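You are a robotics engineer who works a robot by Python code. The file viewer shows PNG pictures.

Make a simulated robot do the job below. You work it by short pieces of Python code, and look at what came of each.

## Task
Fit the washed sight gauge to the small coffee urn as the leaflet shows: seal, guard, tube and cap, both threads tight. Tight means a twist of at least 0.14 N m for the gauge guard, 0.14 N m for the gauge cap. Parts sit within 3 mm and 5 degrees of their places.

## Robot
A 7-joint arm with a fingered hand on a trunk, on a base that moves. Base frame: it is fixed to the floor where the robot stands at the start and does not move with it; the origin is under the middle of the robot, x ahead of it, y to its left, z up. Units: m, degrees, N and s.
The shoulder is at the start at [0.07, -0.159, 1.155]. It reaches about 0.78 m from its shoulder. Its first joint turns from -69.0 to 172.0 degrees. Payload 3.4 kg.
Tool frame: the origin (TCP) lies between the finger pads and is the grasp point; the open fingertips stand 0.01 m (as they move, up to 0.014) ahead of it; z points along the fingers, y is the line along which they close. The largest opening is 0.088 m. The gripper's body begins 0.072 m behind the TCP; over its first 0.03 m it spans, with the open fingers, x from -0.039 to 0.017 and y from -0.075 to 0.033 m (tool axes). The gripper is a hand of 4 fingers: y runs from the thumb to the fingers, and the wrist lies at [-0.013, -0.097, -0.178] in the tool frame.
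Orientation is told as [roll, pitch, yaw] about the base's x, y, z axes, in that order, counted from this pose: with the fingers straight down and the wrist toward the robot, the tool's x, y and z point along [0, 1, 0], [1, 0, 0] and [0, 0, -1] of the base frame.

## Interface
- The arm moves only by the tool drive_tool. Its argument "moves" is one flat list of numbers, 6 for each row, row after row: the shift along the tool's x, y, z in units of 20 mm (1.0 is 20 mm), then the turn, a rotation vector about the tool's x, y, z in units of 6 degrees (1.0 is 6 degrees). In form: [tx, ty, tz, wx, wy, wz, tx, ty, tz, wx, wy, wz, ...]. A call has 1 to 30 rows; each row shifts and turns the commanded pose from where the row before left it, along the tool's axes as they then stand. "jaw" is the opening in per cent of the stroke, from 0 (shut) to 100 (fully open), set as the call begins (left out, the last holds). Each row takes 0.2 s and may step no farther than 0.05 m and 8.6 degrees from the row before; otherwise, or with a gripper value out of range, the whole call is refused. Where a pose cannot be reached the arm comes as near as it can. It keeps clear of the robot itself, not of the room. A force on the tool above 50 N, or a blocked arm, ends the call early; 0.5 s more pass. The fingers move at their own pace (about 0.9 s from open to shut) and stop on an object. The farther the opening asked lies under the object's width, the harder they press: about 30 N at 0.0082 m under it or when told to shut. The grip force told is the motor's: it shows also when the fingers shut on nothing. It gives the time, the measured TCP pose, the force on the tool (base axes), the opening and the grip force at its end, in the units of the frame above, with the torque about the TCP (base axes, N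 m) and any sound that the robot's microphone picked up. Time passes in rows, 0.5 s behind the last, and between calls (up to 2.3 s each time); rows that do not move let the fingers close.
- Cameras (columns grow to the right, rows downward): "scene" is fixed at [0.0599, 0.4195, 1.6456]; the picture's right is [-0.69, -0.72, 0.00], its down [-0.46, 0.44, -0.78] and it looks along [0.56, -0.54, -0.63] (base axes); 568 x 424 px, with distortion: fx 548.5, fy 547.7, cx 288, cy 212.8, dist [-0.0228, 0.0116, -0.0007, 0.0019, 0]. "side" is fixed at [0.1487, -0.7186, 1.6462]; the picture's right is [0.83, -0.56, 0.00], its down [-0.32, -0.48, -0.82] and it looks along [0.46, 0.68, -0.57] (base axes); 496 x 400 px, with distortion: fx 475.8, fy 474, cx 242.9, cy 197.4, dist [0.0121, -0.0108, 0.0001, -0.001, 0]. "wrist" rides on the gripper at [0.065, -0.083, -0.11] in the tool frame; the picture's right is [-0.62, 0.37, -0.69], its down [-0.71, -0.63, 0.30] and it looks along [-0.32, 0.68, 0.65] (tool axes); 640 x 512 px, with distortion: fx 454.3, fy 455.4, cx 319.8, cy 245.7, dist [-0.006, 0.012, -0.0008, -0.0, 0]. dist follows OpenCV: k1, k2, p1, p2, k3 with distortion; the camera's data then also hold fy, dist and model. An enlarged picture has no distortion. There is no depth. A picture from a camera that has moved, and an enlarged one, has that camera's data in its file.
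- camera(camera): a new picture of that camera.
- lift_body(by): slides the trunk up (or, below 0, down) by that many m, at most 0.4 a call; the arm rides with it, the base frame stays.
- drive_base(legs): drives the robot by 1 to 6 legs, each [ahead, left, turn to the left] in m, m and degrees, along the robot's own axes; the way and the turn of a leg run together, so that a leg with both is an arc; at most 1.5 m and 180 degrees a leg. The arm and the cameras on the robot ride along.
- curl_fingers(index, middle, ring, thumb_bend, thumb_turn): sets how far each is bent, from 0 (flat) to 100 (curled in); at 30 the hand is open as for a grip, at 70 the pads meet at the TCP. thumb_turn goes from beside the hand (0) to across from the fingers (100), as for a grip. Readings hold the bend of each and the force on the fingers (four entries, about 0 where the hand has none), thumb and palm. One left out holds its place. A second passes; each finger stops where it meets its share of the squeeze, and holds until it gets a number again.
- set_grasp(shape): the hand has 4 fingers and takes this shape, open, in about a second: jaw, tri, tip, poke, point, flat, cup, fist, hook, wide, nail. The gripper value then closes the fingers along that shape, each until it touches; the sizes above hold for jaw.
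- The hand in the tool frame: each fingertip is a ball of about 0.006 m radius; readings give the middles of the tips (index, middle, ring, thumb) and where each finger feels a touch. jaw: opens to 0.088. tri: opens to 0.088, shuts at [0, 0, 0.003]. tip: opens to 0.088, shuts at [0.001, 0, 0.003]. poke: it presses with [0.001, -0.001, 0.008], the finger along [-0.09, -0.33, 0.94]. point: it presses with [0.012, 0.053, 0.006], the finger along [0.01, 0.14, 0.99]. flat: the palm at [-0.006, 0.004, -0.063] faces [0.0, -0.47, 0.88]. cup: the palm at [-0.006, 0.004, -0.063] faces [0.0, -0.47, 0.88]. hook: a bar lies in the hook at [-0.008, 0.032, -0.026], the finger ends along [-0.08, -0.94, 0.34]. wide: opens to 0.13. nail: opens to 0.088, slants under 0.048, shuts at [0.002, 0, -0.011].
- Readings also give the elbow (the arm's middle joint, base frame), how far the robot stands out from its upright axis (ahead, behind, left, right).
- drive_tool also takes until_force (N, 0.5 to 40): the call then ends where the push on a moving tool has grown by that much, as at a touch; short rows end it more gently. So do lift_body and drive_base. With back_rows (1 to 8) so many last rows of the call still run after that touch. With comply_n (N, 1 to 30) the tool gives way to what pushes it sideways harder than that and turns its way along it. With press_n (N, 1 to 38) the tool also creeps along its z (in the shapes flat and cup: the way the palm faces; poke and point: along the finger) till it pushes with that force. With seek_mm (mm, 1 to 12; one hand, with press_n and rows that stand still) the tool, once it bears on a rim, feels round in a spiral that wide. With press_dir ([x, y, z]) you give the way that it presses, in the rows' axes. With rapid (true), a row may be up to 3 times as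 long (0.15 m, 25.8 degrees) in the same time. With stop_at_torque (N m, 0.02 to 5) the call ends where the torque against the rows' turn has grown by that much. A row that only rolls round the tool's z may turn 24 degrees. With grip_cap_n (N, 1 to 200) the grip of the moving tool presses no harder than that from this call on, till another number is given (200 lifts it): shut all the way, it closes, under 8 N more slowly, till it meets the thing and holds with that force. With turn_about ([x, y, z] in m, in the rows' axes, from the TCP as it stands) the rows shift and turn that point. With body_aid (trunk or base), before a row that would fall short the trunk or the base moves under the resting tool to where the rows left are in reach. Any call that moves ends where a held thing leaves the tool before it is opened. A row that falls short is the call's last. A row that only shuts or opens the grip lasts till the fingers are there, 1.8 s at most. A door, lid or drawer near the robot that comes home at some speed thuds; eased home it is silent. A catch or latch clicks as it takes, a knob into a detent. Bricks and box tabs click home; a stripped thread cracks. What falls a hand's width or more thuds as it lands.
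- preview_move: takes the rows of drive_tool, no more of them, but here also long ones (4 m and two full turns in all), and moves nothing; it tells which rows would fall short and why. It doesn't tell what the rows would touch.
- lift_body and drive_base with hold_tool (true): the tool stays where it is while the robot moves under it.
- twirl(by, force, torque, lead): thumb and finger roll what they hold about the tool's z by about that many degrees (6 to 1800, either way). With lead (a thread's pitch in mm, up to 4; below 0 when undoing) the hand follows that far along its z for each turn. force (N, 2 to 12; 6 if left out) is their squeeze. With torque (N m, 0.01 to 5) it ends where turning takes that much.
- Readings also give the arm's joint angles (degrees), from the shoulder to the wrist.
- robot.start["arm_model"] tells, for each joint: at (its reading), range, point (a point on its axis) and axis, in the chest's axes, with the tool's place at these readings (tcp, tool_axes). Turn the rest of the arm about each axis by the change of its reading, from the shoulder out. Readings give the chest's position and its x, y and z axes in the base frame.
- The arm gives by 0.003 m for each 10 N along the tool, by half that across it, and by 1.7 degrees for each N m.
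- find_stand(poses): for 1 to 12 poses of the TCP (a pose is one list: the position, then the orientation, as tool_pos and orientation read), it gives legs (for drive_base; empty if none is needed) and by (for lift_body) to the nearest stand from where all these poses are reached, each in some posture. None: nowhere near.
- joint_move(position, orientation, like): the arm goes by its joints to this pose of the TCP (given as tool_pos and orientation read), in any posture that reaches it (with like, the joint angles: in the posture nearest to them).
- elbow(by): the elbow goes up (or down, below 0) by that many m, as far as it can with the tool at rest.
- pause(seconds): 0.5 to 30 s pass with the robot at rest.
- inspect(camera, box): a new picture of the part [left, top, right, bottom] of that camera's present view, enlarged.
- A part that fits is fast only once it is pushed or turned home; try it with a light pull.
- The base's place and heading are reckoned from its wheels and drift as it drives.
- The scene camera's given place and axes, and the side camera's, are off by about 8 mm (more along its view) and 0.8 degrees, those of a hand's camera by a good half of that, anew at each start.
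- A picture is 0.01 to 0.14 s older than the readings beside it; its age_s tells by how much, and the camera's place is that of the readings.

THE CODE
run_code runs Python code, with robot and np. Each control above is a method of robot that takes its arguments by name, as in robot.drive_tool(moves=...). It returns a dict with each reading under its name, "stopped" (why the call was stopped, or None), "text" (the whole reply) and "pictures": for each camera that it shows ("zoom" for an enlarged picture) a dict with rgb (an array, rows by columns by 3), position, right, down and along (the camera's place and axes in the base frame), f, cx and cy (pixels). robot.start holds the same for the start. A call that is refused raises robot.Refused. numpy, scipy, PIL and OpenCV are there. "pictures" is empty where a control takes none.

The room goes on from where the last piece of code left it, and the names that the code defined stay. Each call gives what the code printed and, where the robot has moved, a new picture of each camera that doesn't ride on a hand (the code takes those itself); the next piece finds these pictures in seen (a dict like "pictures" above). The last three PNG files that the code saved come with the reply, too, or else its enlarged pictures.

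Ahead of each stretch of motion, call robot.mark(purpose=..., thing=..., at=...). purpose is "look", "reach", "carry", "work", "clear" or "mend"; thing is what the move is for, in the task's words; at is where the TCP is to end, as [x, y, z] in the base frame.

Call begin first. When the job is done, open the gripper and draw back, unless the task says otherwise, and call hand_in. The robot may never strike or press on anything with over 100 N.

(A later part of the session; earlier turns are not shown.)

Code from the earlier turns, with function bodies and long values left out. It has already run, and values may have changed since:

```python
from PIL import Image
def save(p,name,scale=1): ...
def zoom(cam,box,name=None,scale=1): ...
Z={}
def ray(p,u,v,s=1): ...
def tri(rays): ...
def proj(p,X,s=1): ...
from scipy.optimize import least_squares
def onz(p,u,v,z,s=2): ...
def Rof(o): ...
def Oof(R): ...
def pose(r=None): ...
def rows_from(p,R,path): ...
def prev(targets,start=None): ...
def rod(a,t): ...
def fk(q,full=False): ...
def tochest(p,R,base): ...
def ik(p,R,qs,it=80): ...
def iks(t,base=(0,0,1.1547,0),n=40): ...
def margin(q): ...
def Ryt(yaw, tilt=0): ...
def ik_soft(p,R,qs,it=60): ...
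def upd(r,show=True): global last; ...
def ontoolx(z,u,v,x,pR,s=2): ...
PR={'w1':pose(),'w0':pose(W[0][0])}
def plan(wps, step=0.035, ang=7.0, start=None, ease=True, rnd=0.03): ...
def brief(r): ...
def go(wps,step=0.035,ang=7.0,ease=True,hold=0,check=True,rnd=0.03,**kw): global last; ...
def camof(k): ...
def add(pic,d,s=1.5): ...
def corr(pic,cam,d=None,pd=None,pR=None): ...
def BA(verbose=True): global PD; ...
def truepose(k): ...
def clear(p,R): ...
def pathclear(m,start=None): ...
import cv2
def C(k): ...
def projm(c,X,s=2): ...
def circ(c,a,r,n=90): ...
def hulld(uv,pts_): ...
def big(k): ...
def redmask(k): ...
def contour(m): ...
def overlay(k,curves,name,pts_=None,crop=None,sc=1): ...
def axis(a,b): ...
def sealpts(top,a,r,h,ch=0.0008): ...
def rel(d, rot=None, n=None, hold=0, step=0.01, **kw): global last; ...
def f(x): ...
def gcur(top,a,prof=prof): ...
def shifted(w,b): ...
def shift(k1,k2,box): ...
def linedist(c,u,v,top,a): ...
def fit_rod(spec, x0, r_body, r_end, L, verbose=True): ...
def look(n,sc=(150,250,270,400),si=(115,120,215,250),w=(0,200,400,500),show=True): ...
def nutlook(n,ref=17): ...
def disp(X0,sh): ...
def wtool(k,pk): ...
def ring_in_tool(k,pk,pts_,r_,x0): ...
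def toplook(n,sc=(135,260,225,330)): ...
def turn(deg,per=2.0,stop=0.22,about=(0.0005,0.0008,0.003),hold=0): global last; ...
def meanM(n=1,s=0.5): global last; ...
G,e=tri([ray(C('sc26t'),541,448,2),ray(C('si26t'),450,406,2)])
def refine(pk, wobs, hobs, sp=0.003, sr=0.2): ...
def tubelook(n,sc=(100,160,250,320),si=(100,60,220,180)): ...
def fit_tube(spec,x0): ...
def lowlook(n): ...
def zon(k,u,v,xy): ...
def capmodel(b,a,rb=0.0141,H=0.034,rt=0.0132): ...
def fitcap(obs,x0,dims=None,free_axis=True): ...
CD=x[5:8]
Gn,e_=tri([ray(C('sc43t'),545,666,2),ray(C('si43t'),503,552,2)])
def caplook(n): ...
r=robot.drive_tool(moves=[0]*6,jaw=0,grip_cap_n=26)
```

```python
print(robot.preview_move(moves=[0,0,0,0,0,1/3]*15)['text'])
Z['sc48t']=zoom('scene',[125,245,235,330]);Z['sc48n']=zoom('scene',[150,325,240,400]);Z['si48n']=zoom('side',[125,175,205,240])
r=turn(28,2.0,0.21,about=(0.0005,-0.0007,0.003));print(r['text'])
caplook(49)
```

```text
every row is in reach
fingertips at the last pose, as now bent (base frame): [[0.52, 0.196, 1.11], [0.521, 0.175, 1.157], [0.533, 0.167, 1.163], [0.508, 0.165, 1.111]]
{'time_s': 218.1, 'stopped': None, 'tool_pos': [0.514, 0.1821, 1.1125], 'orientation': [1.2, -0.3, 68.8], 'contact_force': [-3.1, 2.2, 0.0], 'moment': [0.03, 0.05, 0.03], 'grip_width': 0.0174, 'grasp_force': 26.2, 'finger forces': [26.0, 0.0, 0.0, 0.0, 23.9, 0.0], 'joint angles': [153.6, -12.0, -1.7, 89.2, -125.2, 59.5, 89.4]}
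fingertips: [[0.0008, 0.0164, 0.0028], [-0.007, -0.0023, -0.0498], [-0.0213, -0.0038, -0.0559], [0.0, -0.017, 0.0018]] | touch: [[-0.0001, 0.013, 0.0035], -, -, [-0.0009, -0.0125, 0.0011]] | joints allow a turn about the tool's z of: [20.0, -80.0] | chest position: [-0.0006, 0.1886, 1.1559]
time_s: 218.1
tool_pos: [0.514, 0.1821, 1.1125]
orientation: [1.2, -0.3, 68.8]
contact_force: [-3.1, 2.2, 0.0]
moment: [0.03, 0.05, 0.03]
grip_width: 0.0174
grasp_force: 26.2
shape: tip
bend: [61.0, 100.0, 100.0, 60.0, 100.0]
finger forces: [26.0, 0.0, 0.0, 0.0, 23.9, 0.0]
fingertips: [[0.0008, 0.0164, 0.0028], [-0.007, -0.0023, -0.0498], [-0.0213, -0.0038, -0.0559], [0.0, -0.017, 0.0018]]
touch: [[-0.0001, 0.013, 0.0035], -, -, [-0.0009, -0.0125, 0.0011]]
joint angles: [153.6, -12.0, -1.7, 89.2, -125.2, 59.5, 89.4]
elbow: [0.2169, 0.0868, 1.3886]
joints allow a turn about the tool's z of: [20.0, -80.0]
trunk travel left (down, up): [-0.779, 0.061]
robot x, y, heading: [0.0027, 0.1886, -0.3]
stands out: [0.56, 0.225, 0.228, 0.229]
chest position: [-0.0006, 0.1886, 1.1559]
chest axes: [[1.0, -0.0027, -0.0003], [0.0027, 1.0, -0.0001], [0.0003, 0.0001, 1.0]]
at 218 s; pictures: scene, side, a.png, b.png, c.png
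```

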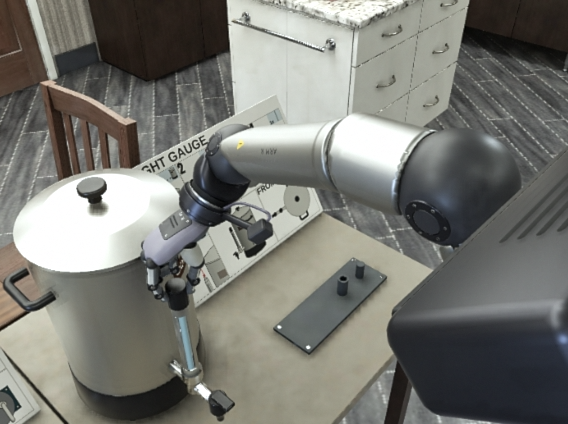

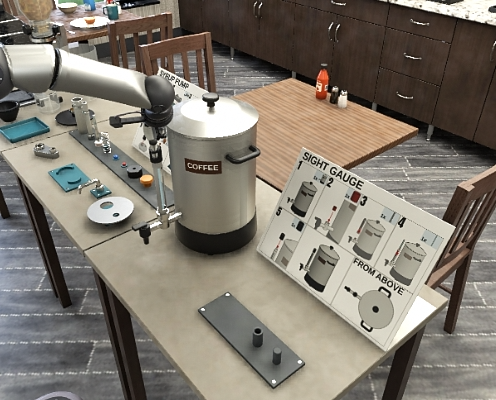

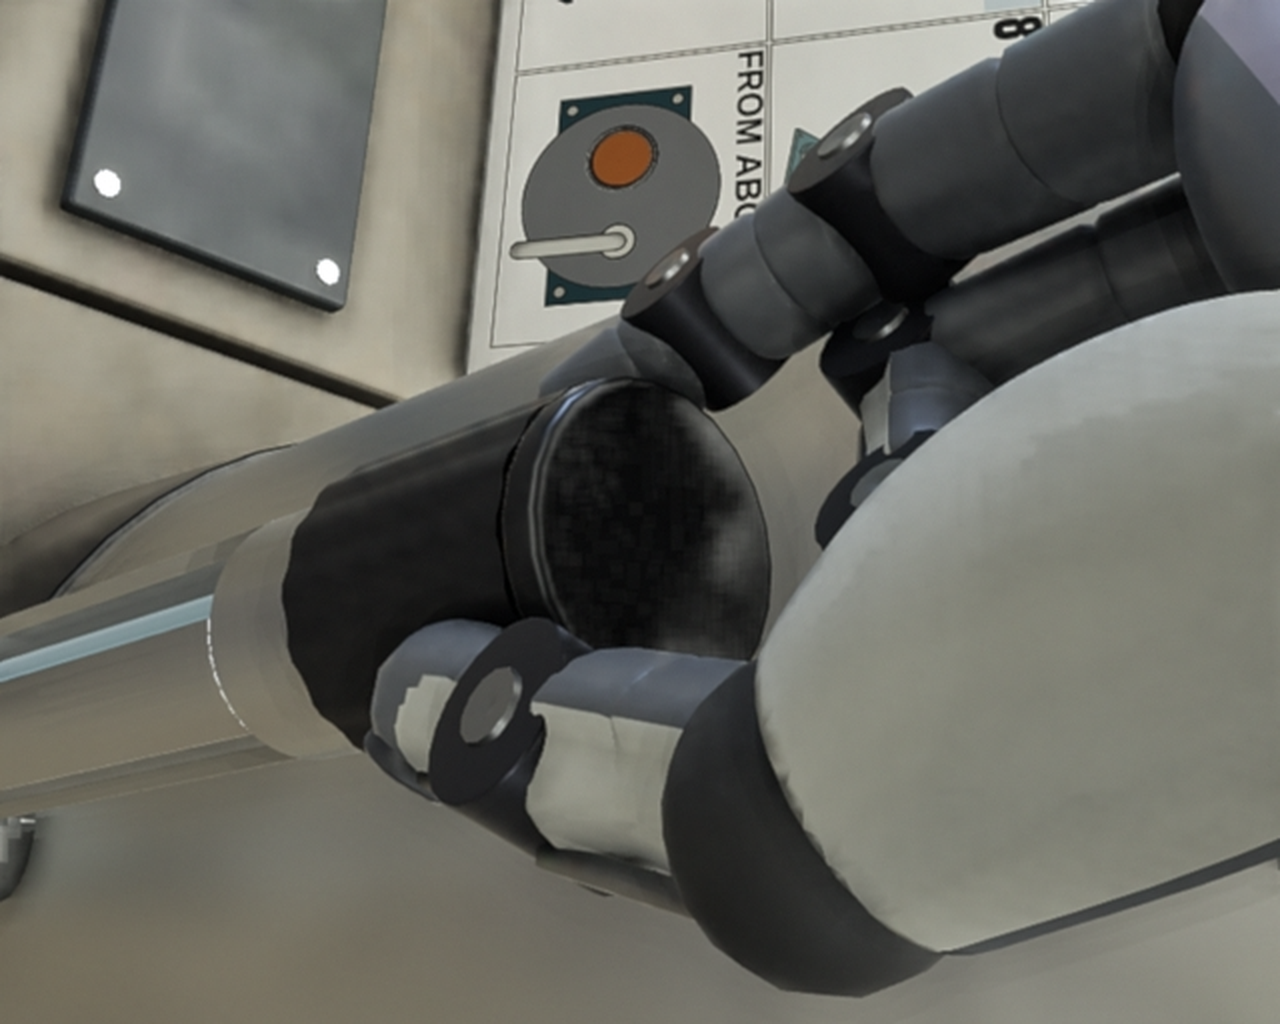

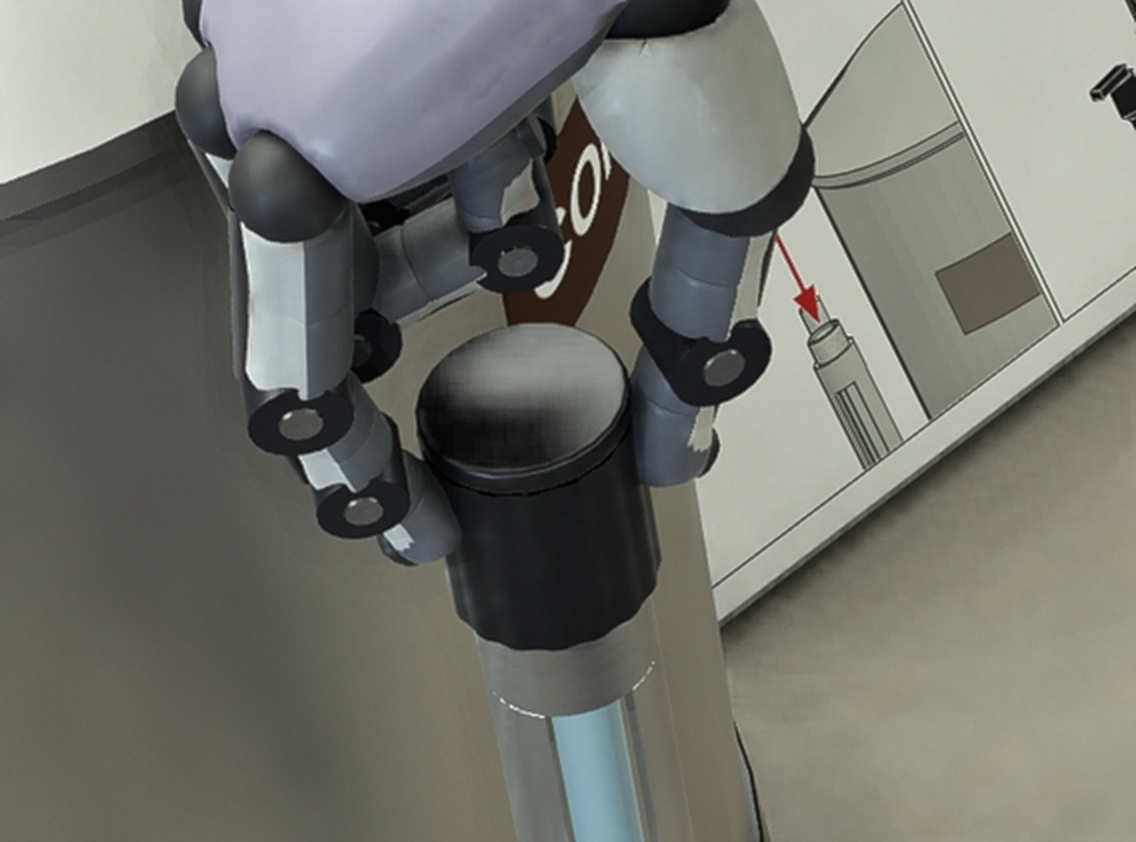

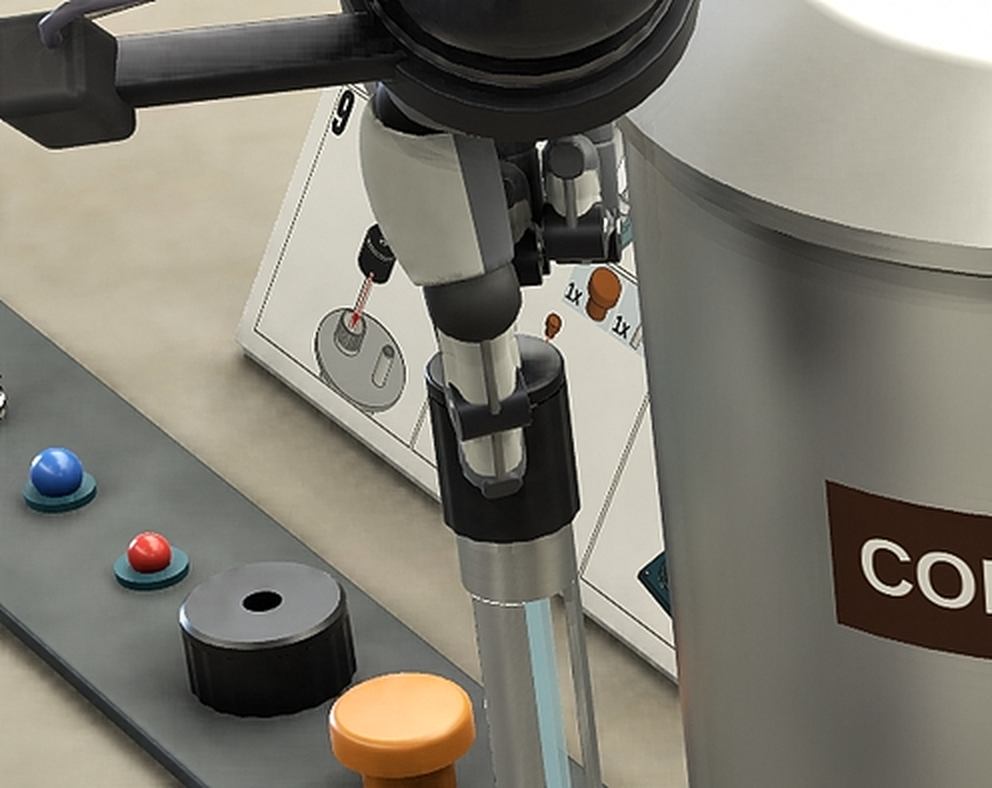

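```python
pa,Ra=pose()
# where the hand stood centred on the cap before
p47=np.array([0.5160,0.1812,1.1126])
m=[0.0]*12+plan([(p47,Ryt(99,0))],0.03,7.0)
print(robot.preview_move(moves=m)['text'],pathclear(m))
r=robot.drive_tool(moves=m,jaw=46);last=r;brief(r)
caplook(50)
```

```text
every row is in reach
fingertips at the last pose, as now bent (base frame): [[0.514, 0.195, 1.109], [0.524, 0.179, 1.163], [0.539, 0.179, 1.169], [0.52, 0.163, 1.111]] {'urn': -0.001, 'handle': 0.112}
{'time_s': 220.9, 'stopped': None, 'tool_pos': [0.5186, 0.1786, 1.1114], 'orientation': [0.1, 0.5, 98.8], 'contact_force': [0.8, -0.4, 0.0], 'moment': [0.0, -0.05, 0.02], 'grip_width': 0.0411, 'grasp_force': 0.0, 'finger forces': [0.1, 0.1, 0.0, 0.0, 0.0, 0.1], 'joint angles': [143.1, -7.6, 1.3, 72.1, -137.1, 77.5, 74.4]}
fingertips: [[0.0, 0.0267, 0.0029], [-0.0082, -0.0027, -0.0387], [-0.021, -0.0049, -0.0475], [-0.0001, -0.0272, 0.0028]] | joints allow a turn about the tool's z of: [50.0, -50.0] | chest position: [0.0013, 0.1885, 1.155]
at 221 s; pictures: scene, side, a.png, b.png, c.png
```

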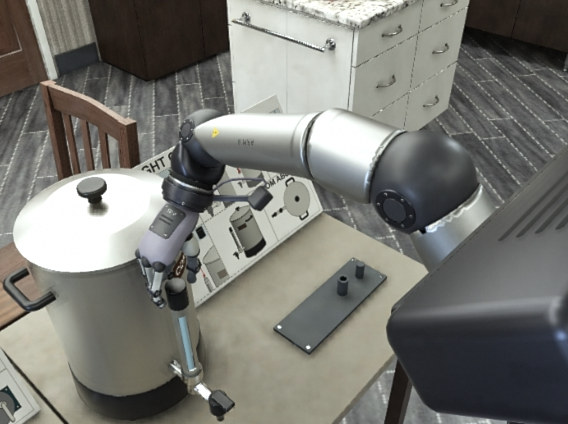

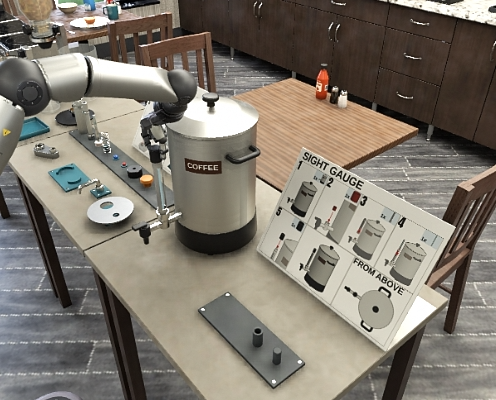

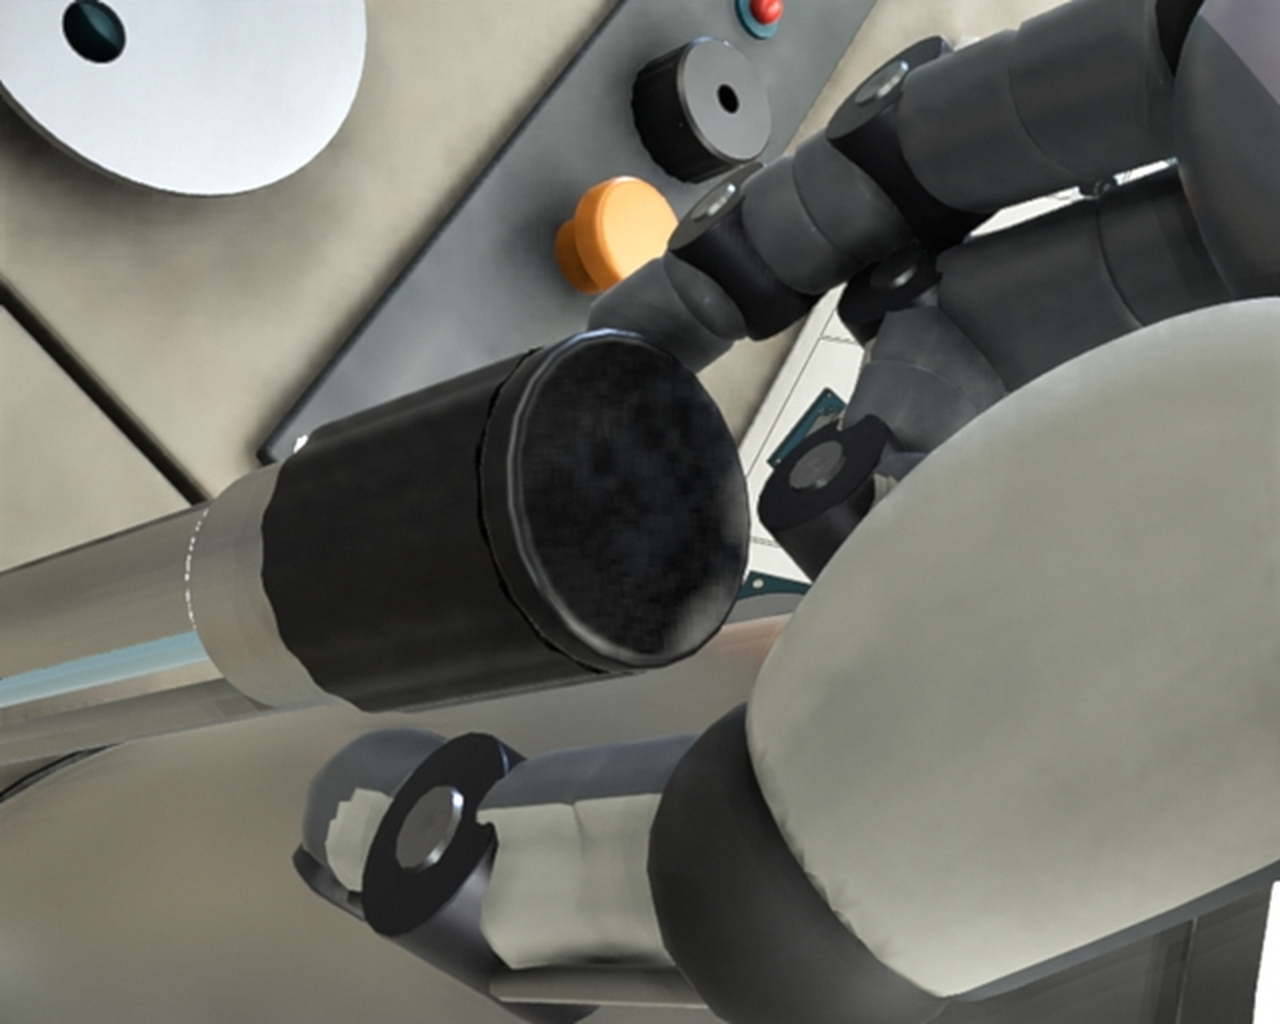

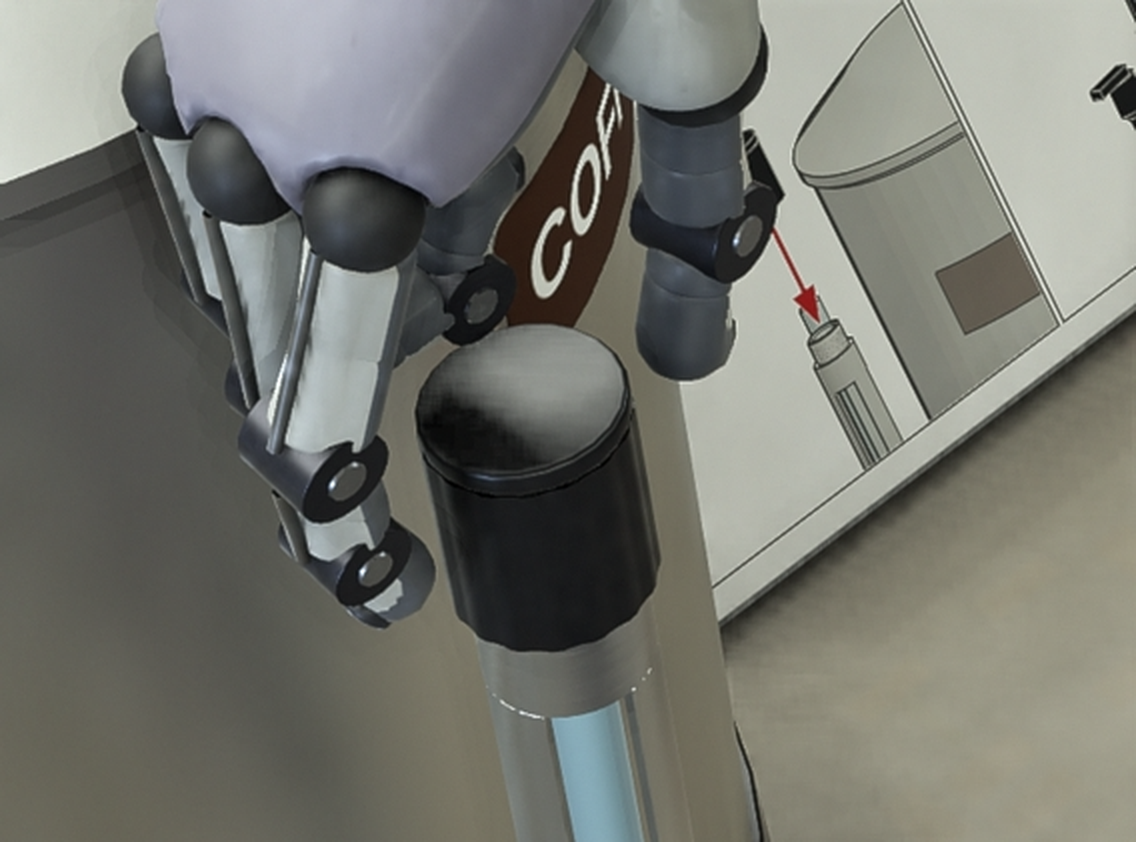

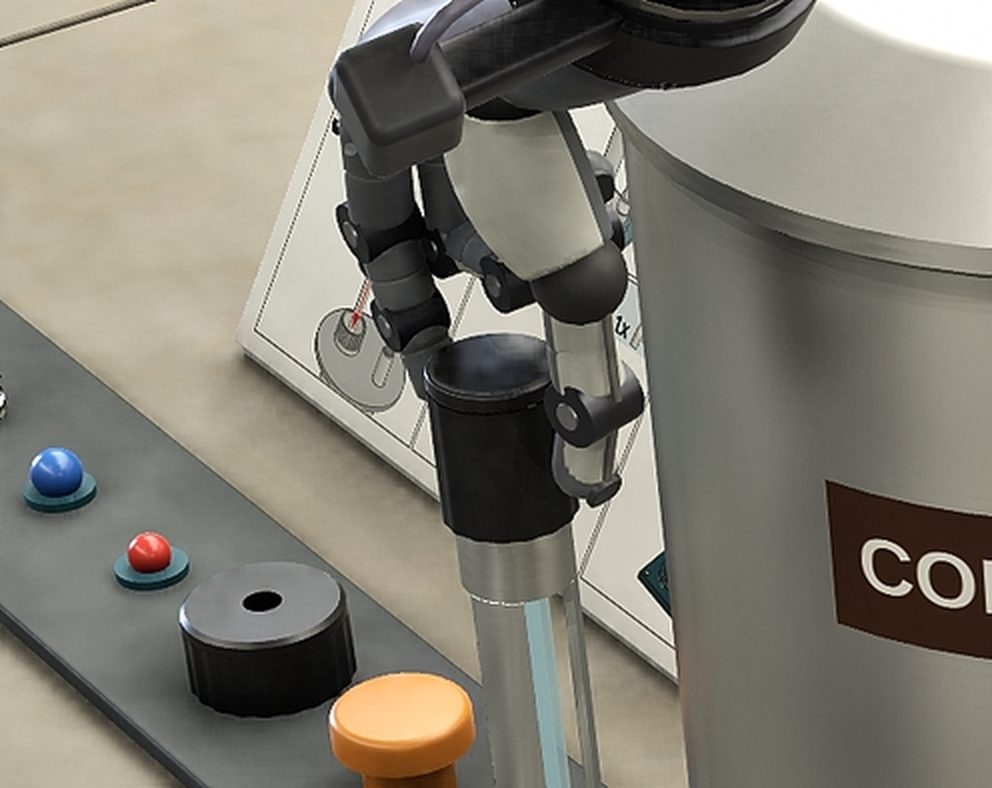

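```python
def edge(k,x0,x1,y0,y1,sgn=1):
    g=cv2.cvtColor(big(k),cv2.COLOR_RGB2GRAY).astype(float)[:,x0:x1].mean(1);d_=np.clip(sgn*np.gradient(g),0,None)[y0:y1];i=np.argmax(d_);w=d_[max(i-3,0):i+4]
    return y0+max(i-3,0)+(w*np.arange(len(w))).sum()/w.sum()
for k in ['sc45t','sc46t','sc47t','sc48t','sc49t','sc50t']: print(k,round(edge(k,520,550,295,335),2),round(edge(k,520,550,455,505),2))
rings={'w50':[(610,329),(660,345),(705,385),(738,445),(749,520),(740,590),(715,635),(680,660),(640,668),(590,652),(545,605),(515,545),(506,475),(515,410),(545,355)],
       'w47':[(615,366),(665,380),(712,420),(745,480),(757,550),(750,620),(730,670),(595,680),(552,636),(522,575),(514,510),(522,445),(552,390)],
       'w45':[(615,355),(665,370),(710,410),(743,470),(755,540),(748,610),(728,660),(555,634),(522,565),(513,500),(521,435),(550,378)]}
for k,pp in rings.items():
    c_=wtool(k,k[1:])
    for zz in [-0.0085,-0.010]:
        s=least_squares(lambda x:hulld(projm(c_,circ([x[0],x[1],zz],[0,0,1],x[2])),np.array(pp,float)),[0,0,0.0135],x_scale=0.001);print(k,zz,(s.x*1000).round(2),np.abs(s.fun).mean().round(1))
```

```text
sc45t 302.6 474.27
sc46t 313.08 486.54
sc47t 323.51 466.84
sc48t 322.73 495.39
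sc49t 322.72 466.38
sc50t 324.1 464.33
w50 -0.0085 [-0.38  4.74 14.3 ] 1.6
w50 -0.01 [ 0.57  3.5  14.1 ] 1.6
w47 -0.0085 [ 0.7  -0.27 13.94] 1.4
w47 -0.01 [ 1.69 -1.48 13.74] 1.4
w45 -0.0085 [-1.45  1.18 14.07] 1.1
w45 -0.01 [-0.47 -0.03 13.87] 1.1
at 221 s; pictures: none, as the robot has not moved
```

```python
Kt=np.array([Gn[0],Gn[1],Gn[2]-0.0106+CD[1]])
o50={'sc50t':[(535,324),(465,345),(592,338),(622,366),(416,415),(457,612),(480,637),(535,651),(600,638),(640,608),(661,560),(650,490)],
     'si50t':[(500,334),(455,342),(424,372),(427,400),(435,460),(444,523),(465,536),(500,542),(535,538),(565,527),(579,508)]}
xv,res=fitcap(o50,np.r_[G[0],G[1],1.089,0,0],CD,free_axis=False);print((xv[:3]-Gn)*1000,res)
Kt=xv[:3]+[0,0,CD[1]]
def handfit(pk,ring,hobs,rr=0.0138):
    p_,R_=PR[pk];c_=wtool('w'+pk,pk)
    def f(x):
        pp=p_+x[:3];t=R_.T@(Kt-pp)
        r_=list(hulld(projm(c_,circ(t,R_.T@[0,0,1],x[3])),np.array(ring,float))/3)+list(x[:3]/0.002)+[(x[3]-rr)/0.00015]
        for k,tp,u,v,s in hobs: r_+=list((proj(C(k),pp+R_@np.array(tp),2)[0]-[u,v])/s)
        return np.array(r_)
    s=least_squares(f,np.r_[0,0,0,rr],x_scale=0.001);print(pk,'offset',(s.x*1000).round(1),'cap top in tool',(R_.T@(Kt-p_-s.x[:3])*1000).round(1),s.fun.round(1));return p_+s.x[:3],R_
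handfit('45',rings['w45'],[]);handfit('47',rings['w47'],[]);handfit('50',rings['w50'],[])
pt,Rt=handfit('50',rings['w50'],[('sc50t',[0,0.0267,0.0029],392,582,4),('sc50t',[-0.0001,-0.0272,0.0028],685,338,4),('si50t',[-0.0001,-0.0272,0.0028],585,468,4)])
im=big('sc50t')
for tp in ([0,0.0267,0.0029],[-0.0001,-0.0272,0.0028]):
    u,z_=proj(C('sc50t'),pt+Rt@np.array(tp),2);cv2.circle(im,(int(u[0]),int(u[1])),int(0.006*2*C('sc50t')['f']/z_),(255,0,0),1)
Image.fromarray(im).save('b.png')
im=big('si50t')
for tp in ([0,0.0267,0.0029],[-0.0001,-0.0272,0.0028]):
    u,z_=proj(C('si50t'),pt+Rt@np.array(tp),2);cv2.circle(im,(int(u[0]),int(u[1])),int(0.006*2*C('si50t')['f']/z_),(255,0,0),1)
Image.fromarray(im).save('c.png')
```

```text
[  0.3677  -0.0709 -10.7221] [ 1.5  0.2 -1.1 -0.9  0.3 -1.9 -0.4 -1.3 -0.6 -1.5 -1.  -1.  -1.7 -0.3  2.4  0.5  0.3  2.   0.6  0.7  0.7  1.8 -1.4 -0.   0. ]
45 offset [-1.5  0.2 -2.9 13.9] cap top in tool [-1.1  0.9 -8.9] [-0.1  0.2  0.5  0.5 -0.6 -0.7  0.9  0.7  0.2 -0.5 -0.6  0.7 -0.7  0.1 -1.4  0.6]
47 offset [-0.3  1.3 -0.2 13.9] cap top in tool [ 0.8 -0.3 -8.6] [-0.3 -0.   0.5  0.5 -0.5 -0.6  0.8 -0.3  0.2  0.6 -0.3 -0.2  0.4 -0.1  0.7 -0.1  0.3]
50 offset [-1.6  1.1 -1.4 13.9] cap top in tool [  1.4   2.4 -11.3] [ 0.1  0.2  0.6  0.9 -0.3 -0.2 -0.3 -0.6  0.1  1.   0.5  0.6 -0.5 -0.7 -0.1 -0.8  0.5 -0.7  0.5]
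50 offset [-1.5  1.2 -1.5 13.9] cap top in tool [  1.4   2.4 -11.3] [ 0.1  0.3  0.8  1.  -0.2 -0.1 -0.3 -0.6  0.   0.8  0.3  0.5 -0.6 -0.7 -0.1 -0.8  0.6 -0.7  0.4  0.   0.   1.2  0.5  2.   2.1]
at 221 s; pictures: b.png, c.png
```

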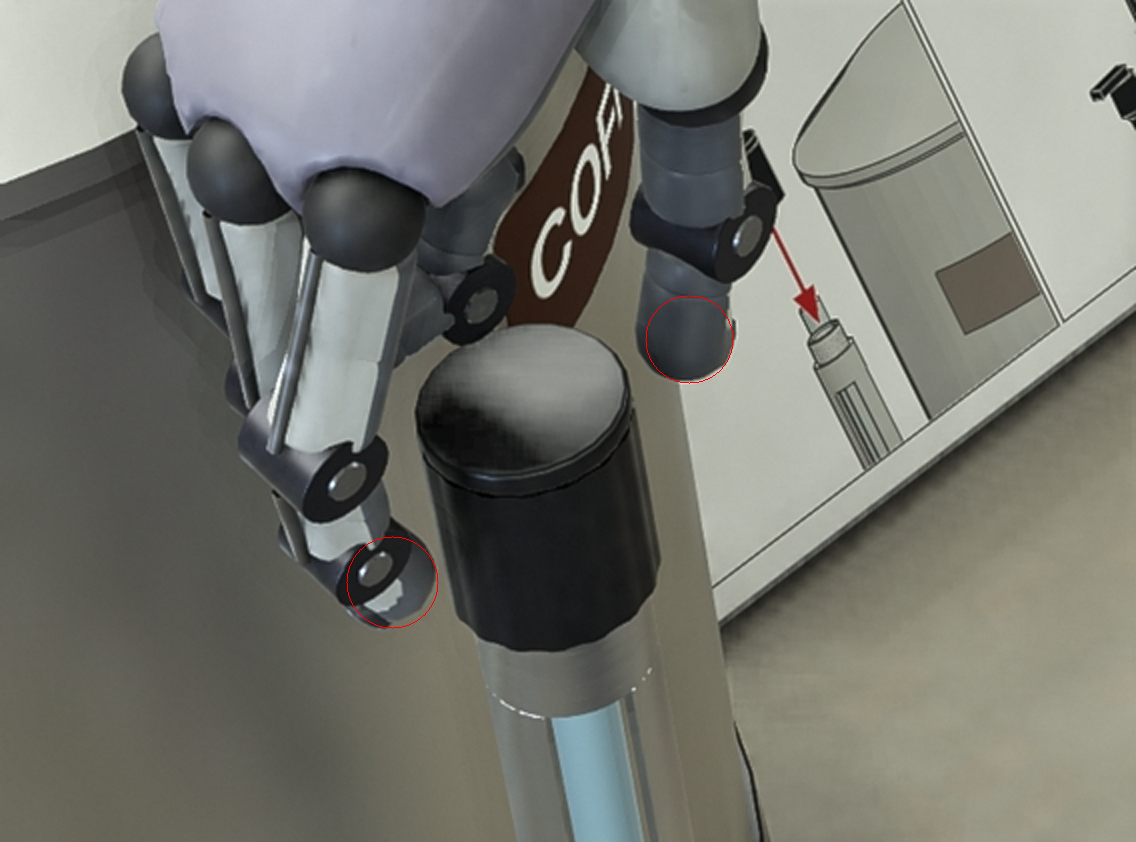

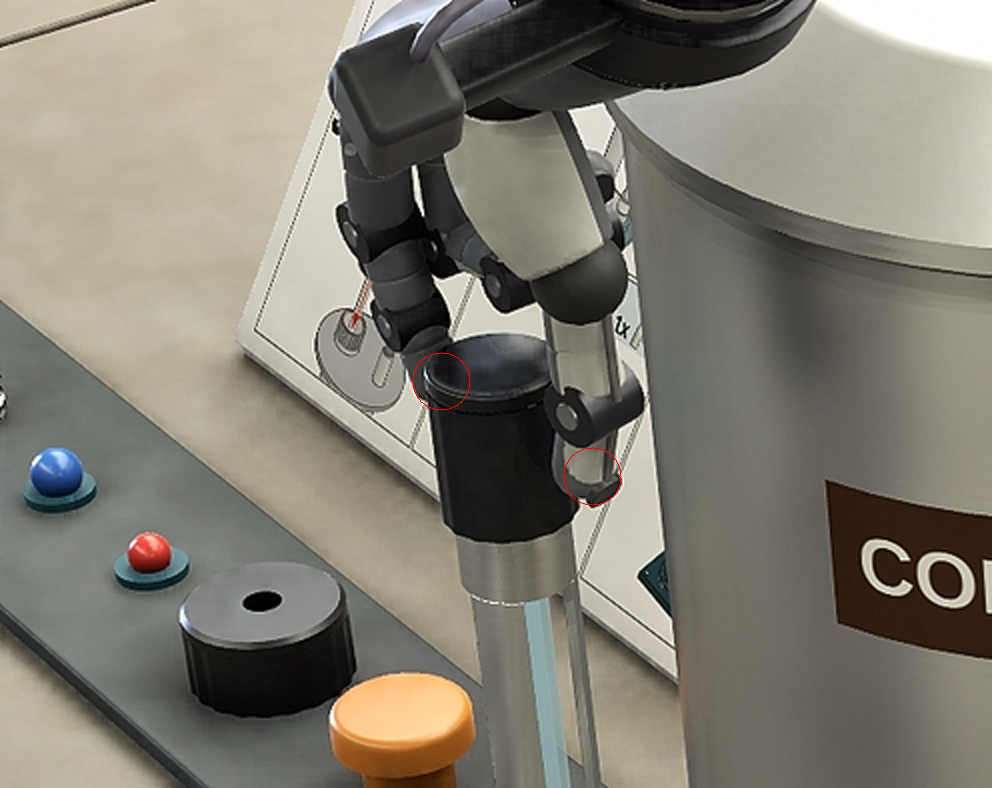

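```python
r=robot.drive_tool(moves=[0.0011/0.02,0.0029/0.02,0,0,0,0],jaw=38);last=r;brief(r)
r=robot.twirl(by=150,force=10,torque=0.18,lead=2.0);last=r;print(r['text'])
caplook(51)
for k in ['sc50t','sc51t']: print(k,round(edge(k,520,550,295,345),2))
print('guard',shift('sc50t','sc51t',(480,680,680,800)))
```

```text
{'time_s': 221.7, 'stopped': None, 'tool_pos': [0.5155, 0.1823, 1.1123], 'orientation': [0.1, 0.6, 98.8], 'contact_force': [0.3, 0.1, 0.2], 'moment': [0.0, 0.02, 0.0], 'grip_width': 0.0319, 'grasp_force': 0.0, 'finger forces': [0.0, 0.0, 0.1, 0.1, 0.2, 0.0], 'joint angles': [143.6, -7.9, 1.5, 72.7, -136.9, 77.2, 74.4]}
fingertips: [[0.0012, 0.0203, 0.0027], [-0.0082, -0.0027, -0.0387], [-0.021, -0.0049, -0.0475], [0.0002, -0.0208, 0.0028]] | joints allow a turn about the tool's z of: [50.0, -50.0] | chest position: [0.0014, 0.188, 1.155]
time_s: 249.3
tool_pos: [0.5159, 0.1816, 1.1108]
orientation: [0.5, 0.0, 106.3]
contact_force: [0.2, 0.1, 0.6]
mean force: [0.65, 0.23, 0.22]
moment: [-0.01, -0.02, 0.0]
grip_width: 0.0341
grasp_force: 0.1
shape: tip
bend: [55.0, 93.0, 95.0, 54.0, 100.0]
finger forces: [0.0, 0.0, 0.0, 0.0, 0.0, 0.2]
fingertips: [[0.0, 0.0226, 0.0026], [-0.0067, -0.0034, -0.0409], [-0.021, -0.0049, -0.0475], [0.0004, -0.0231, 0.0017]]
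joint angles: [139.1, 0.4, 13.8, 67.6, -152.0, 78.5, 77.2]
elbow: [0.2738, 0.0321, 1.3491]
trunk travel left (down, up): [-0.779, 0.061]
robot x, y, heading: [0.0026, 0.1886, -0.3]
stands out: [0.597, 0.225, 0.228, 0.229]
chest position: [0.0013, 0.1883, 1.1554]
chest axes: [[1.0, -0.0027, -0.0008], [0.0027, 1.0, 0.0007], [0.0008, -0.0007, 1.0]]
fingers rolled: 150.0
strokes: 6
sc50t 324.1
sc51t 326.43
guard (-0.37, 0.06, 0.99)
at 249 s; pictures: scene, side, a.png, b.png, c.png
```

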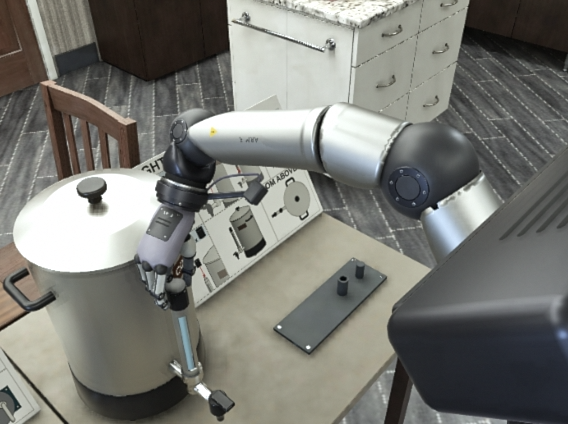

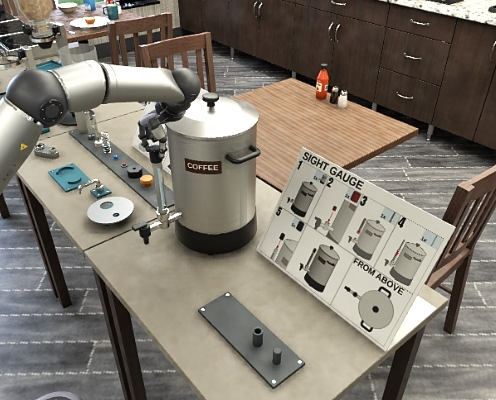

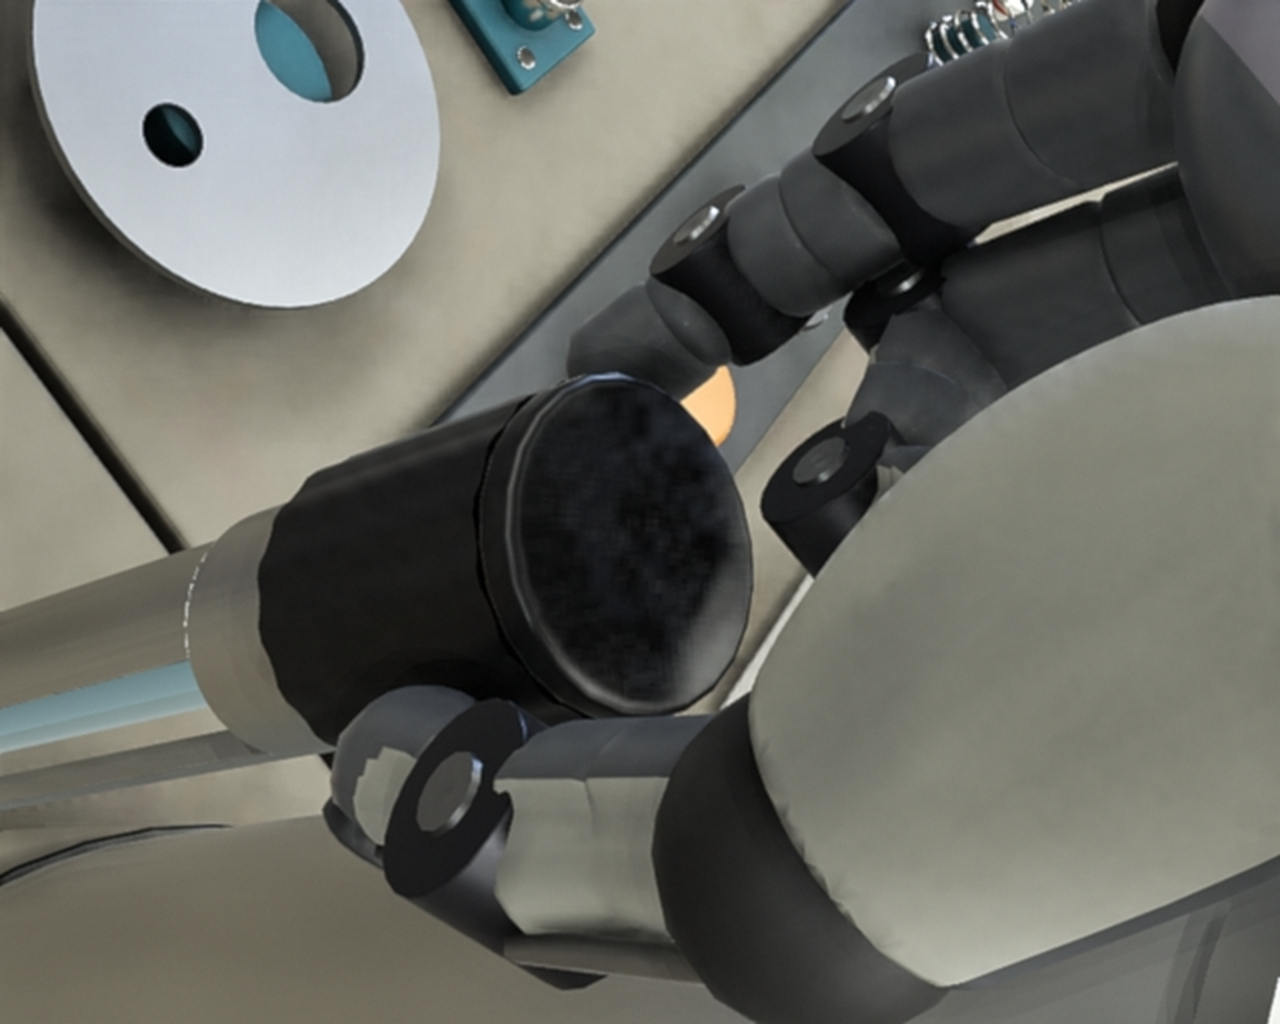

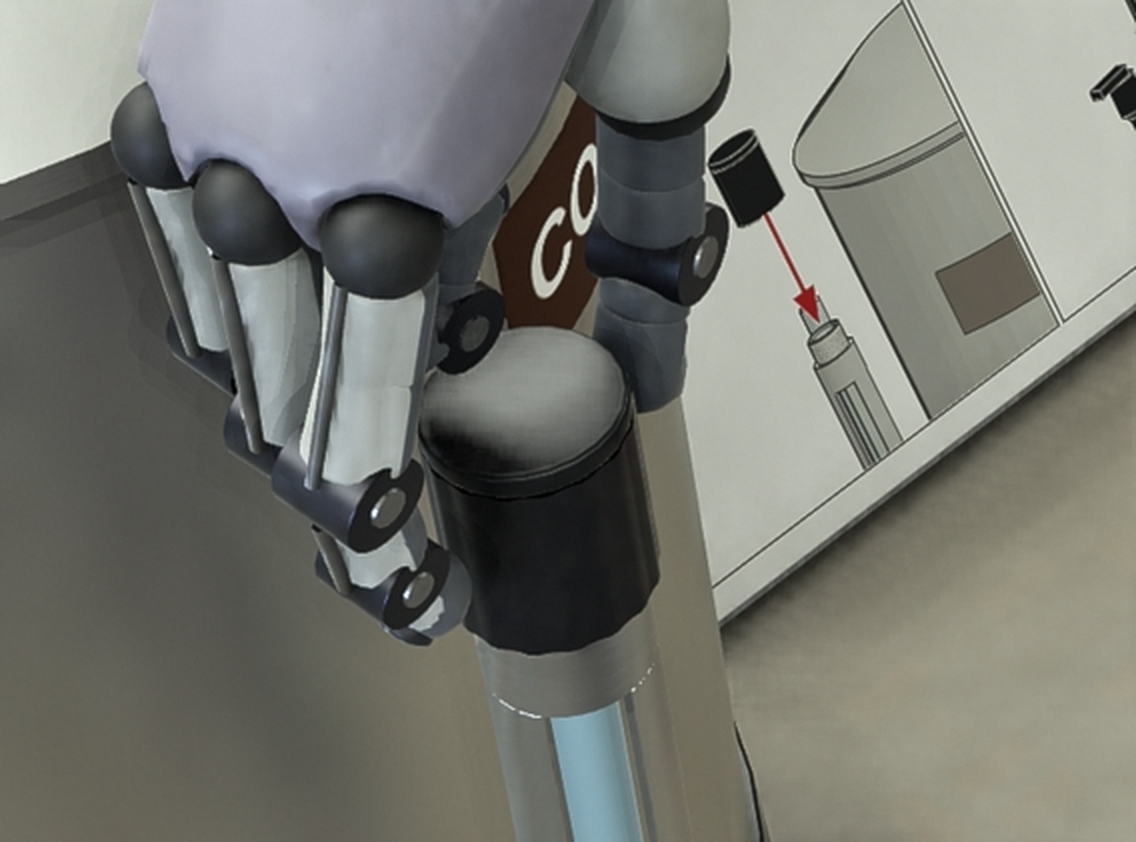

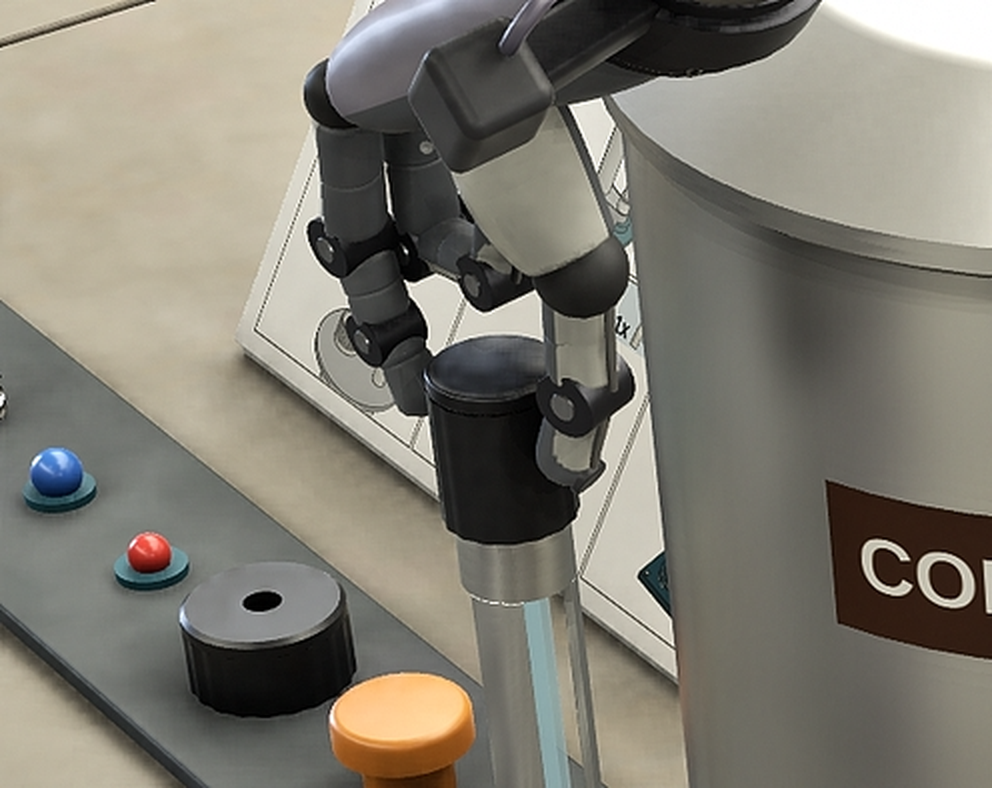

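```python
Kt=Kt-[0,0,0.00044]
rings['w51']=[(610,373),(660,388),(708,428),(742,490),(753,560),(745,635),(722,680),(685,706),(640,713),(590,696),(545,650),(514,585),(505,520),(514,455),(545,398)]
pt,Rt=handfit('51',rings['w51'],[])
print(robot.preview_move(moves=[0,0,0,0,0,1/3]*18)['text'])
```

```text
51 offset [-1.1  1.  -0.1 13.8] cap top in tool [ -0.2  -0.8 -10. ] [-0.5 -0.5  0.4  0.8 -0.2  0.2  0.4 -0.6 -0.5  0.3  0.3  0.5  0.  -0.2  0.3 -0.5  0.5 -0.   0.2]
every row is in reach
fingertips at the last pose, as now bent (base frame): [[0.523, 0.203, 1.108], [0.521, 0.177, 1.151], [0.534, 0.17, 1.158], [0.508, 0.161, 1.109]]
at 249 s; pictures: scene, side
```

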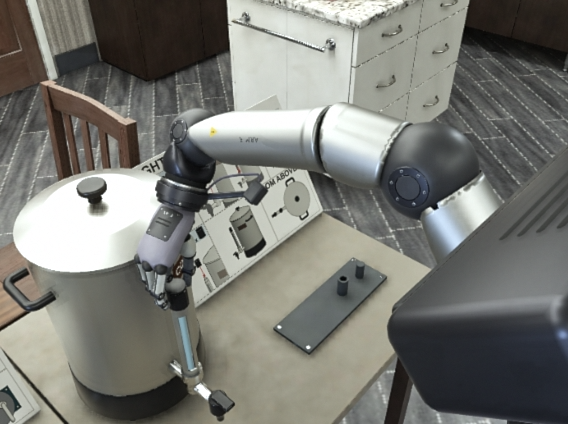

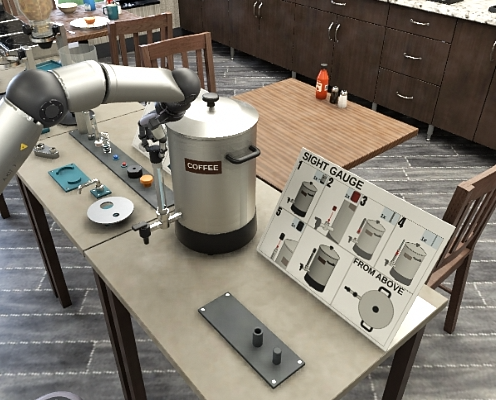

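```python
r=robot.drive_tool(moves=[0]*12,jaw=0,grip_cap_n=26);last=r;brief(r)
r=turn(36,2.0,0.21,about=(0.0,-0.0007,0.003));print(r['text'])
caplook(52)
for k in ['sc51t','sc52t']: print(k,round(edge(k,520,550,295,345),2))
print('guard',shift('sc51t','sc52t',(480,680,680,800)))
```

```text
{'time_s': 250.7, 'stopped': None, 'tool_pos': [0.516, 0.1813, 1.1107], 'orientation': [0.5, 0.0, 106.2], 'contact_force': [0.5, 0.6, 0.1], 'moment': [-0.02, 0.0, 0.0], 'grip_width': 0.0204, 'grasp_force': 26.1, 'finger forces': [24.1, 0.0, 0.1, 0.1, 24.6, 0.1], 'joint angles': [139.1, 0.4, 13.8, 67.6, -152.0, 78.5, 77.2]}
mean force: [0.06, -0.13, -0.11] | fingertips: [[0.0001, 0.0147, 0.0031], [-0.0068, -0.0032, -0.0443], [-0.02, -0.0065, -0.0505], [0.0001, -0.0173, 0.0023]] | touch: [[0.0, 0.0122, 0.0033], -, -, [-0.0004, -0.0142, 0.0015]] | joints allow a turn about the tool's z of: [70.0, -40.0] | chest position: [0.0013, 0.1882, 1.1554]
{'time_s': 254.1, 'stopped': 'stopped in row 11: the torque grew by the amount asked; the commanded pose is now the measured one', 'tool_pos': [0.5155, 0.1814, 1.1106], 'orientation': [0.4, 0.1, 87.8], 'contact_force': [-0.6, -0.8, 0.7], 'moment': [-0.02, 0.01, 0.23], 'grip_width': 0.0188, 'grasp_force': 25.9, 'finger forces': [26.0, 0.1, 0.1, 0.0, 27.5, 0.0], 'joint angles': [147.1, -5.2, 4.7, 79.2, -138.2, 67.8, 82.5]}
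fingertips: [[0.0025, 0.014, 0.0029], [-0.0067, -0.0024, -0.0493], [-0.021, -0.004, -0.0544], [-0.0043, -0.0178, 0.0019]] | touch: [[0.0009, 0.012, 0.0028], -, -, [-0.0026, -0.0143, 0.0022]] | joints allow a turn about the tool's z of: [40.0, -60.0] | chest position: [0.0012, 0.1882, 1.1556] | stopped in row 11: the torque grew by the amount asked; the commanded pose is now the measured one
time_s: 254.1
tool_pos: [0.5155, 0.1814, 1.1106]
orientation: [0.4, 0.1, 87.8]
contact_force: [-0.6, -0.8, 0.7]
moment: [-0.02, 0.01, 0.23]
grip_width: 0.0188
grasp_force: 25.9
shape: tip
bend: [63.0, 100.0, 100.0, 60.0, 100.0]
finger forces: [26.0, 0.1, 0.1, 0.0, 27.5, 0.0]
fingertips: [[0.0025, 0.014, 0.0029], [-0.0067, -0.0024, -0.0493], [-0.021, -0.004, -0.0544], [-0.0043, -0.0178, 0.0019]]
touch: [[0.0009, 0.012, 0.0028], -, -, [-0.0026, -0.0143, 0.0022]]
joint angles: [147.1, -5.2, 4.7, 79.2, -138.2, 67.8, 82.5]
elbow: [0.2446, 0.0553, 1.3733]
joints allow a turn about the tool's z of: [40.0, -60.0]
trunk travel left (down, up): [-0.779, 0.061]
robot x, y, heading: [0.0027, 0.1886, -0.3]
stands out: [0.567, 0.225, 0.228, 0.229]
chest position: [0.0012, 0.1882, 1.1556]
chest axes: [[1.0, -0.0028, -0.0003], [0.0028, 1.0, 0.001], [0.0003, -0.001, 1.0]]
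stopped in row 11: the torque grew by the amount asked; the commanded pose is now the measured one
sc51t 326.43
sc52t 326.29
guard (-0.48, 0.02, 0.98)
at 254 s; pictures: scene, side, a.png, b.png, c.png
```

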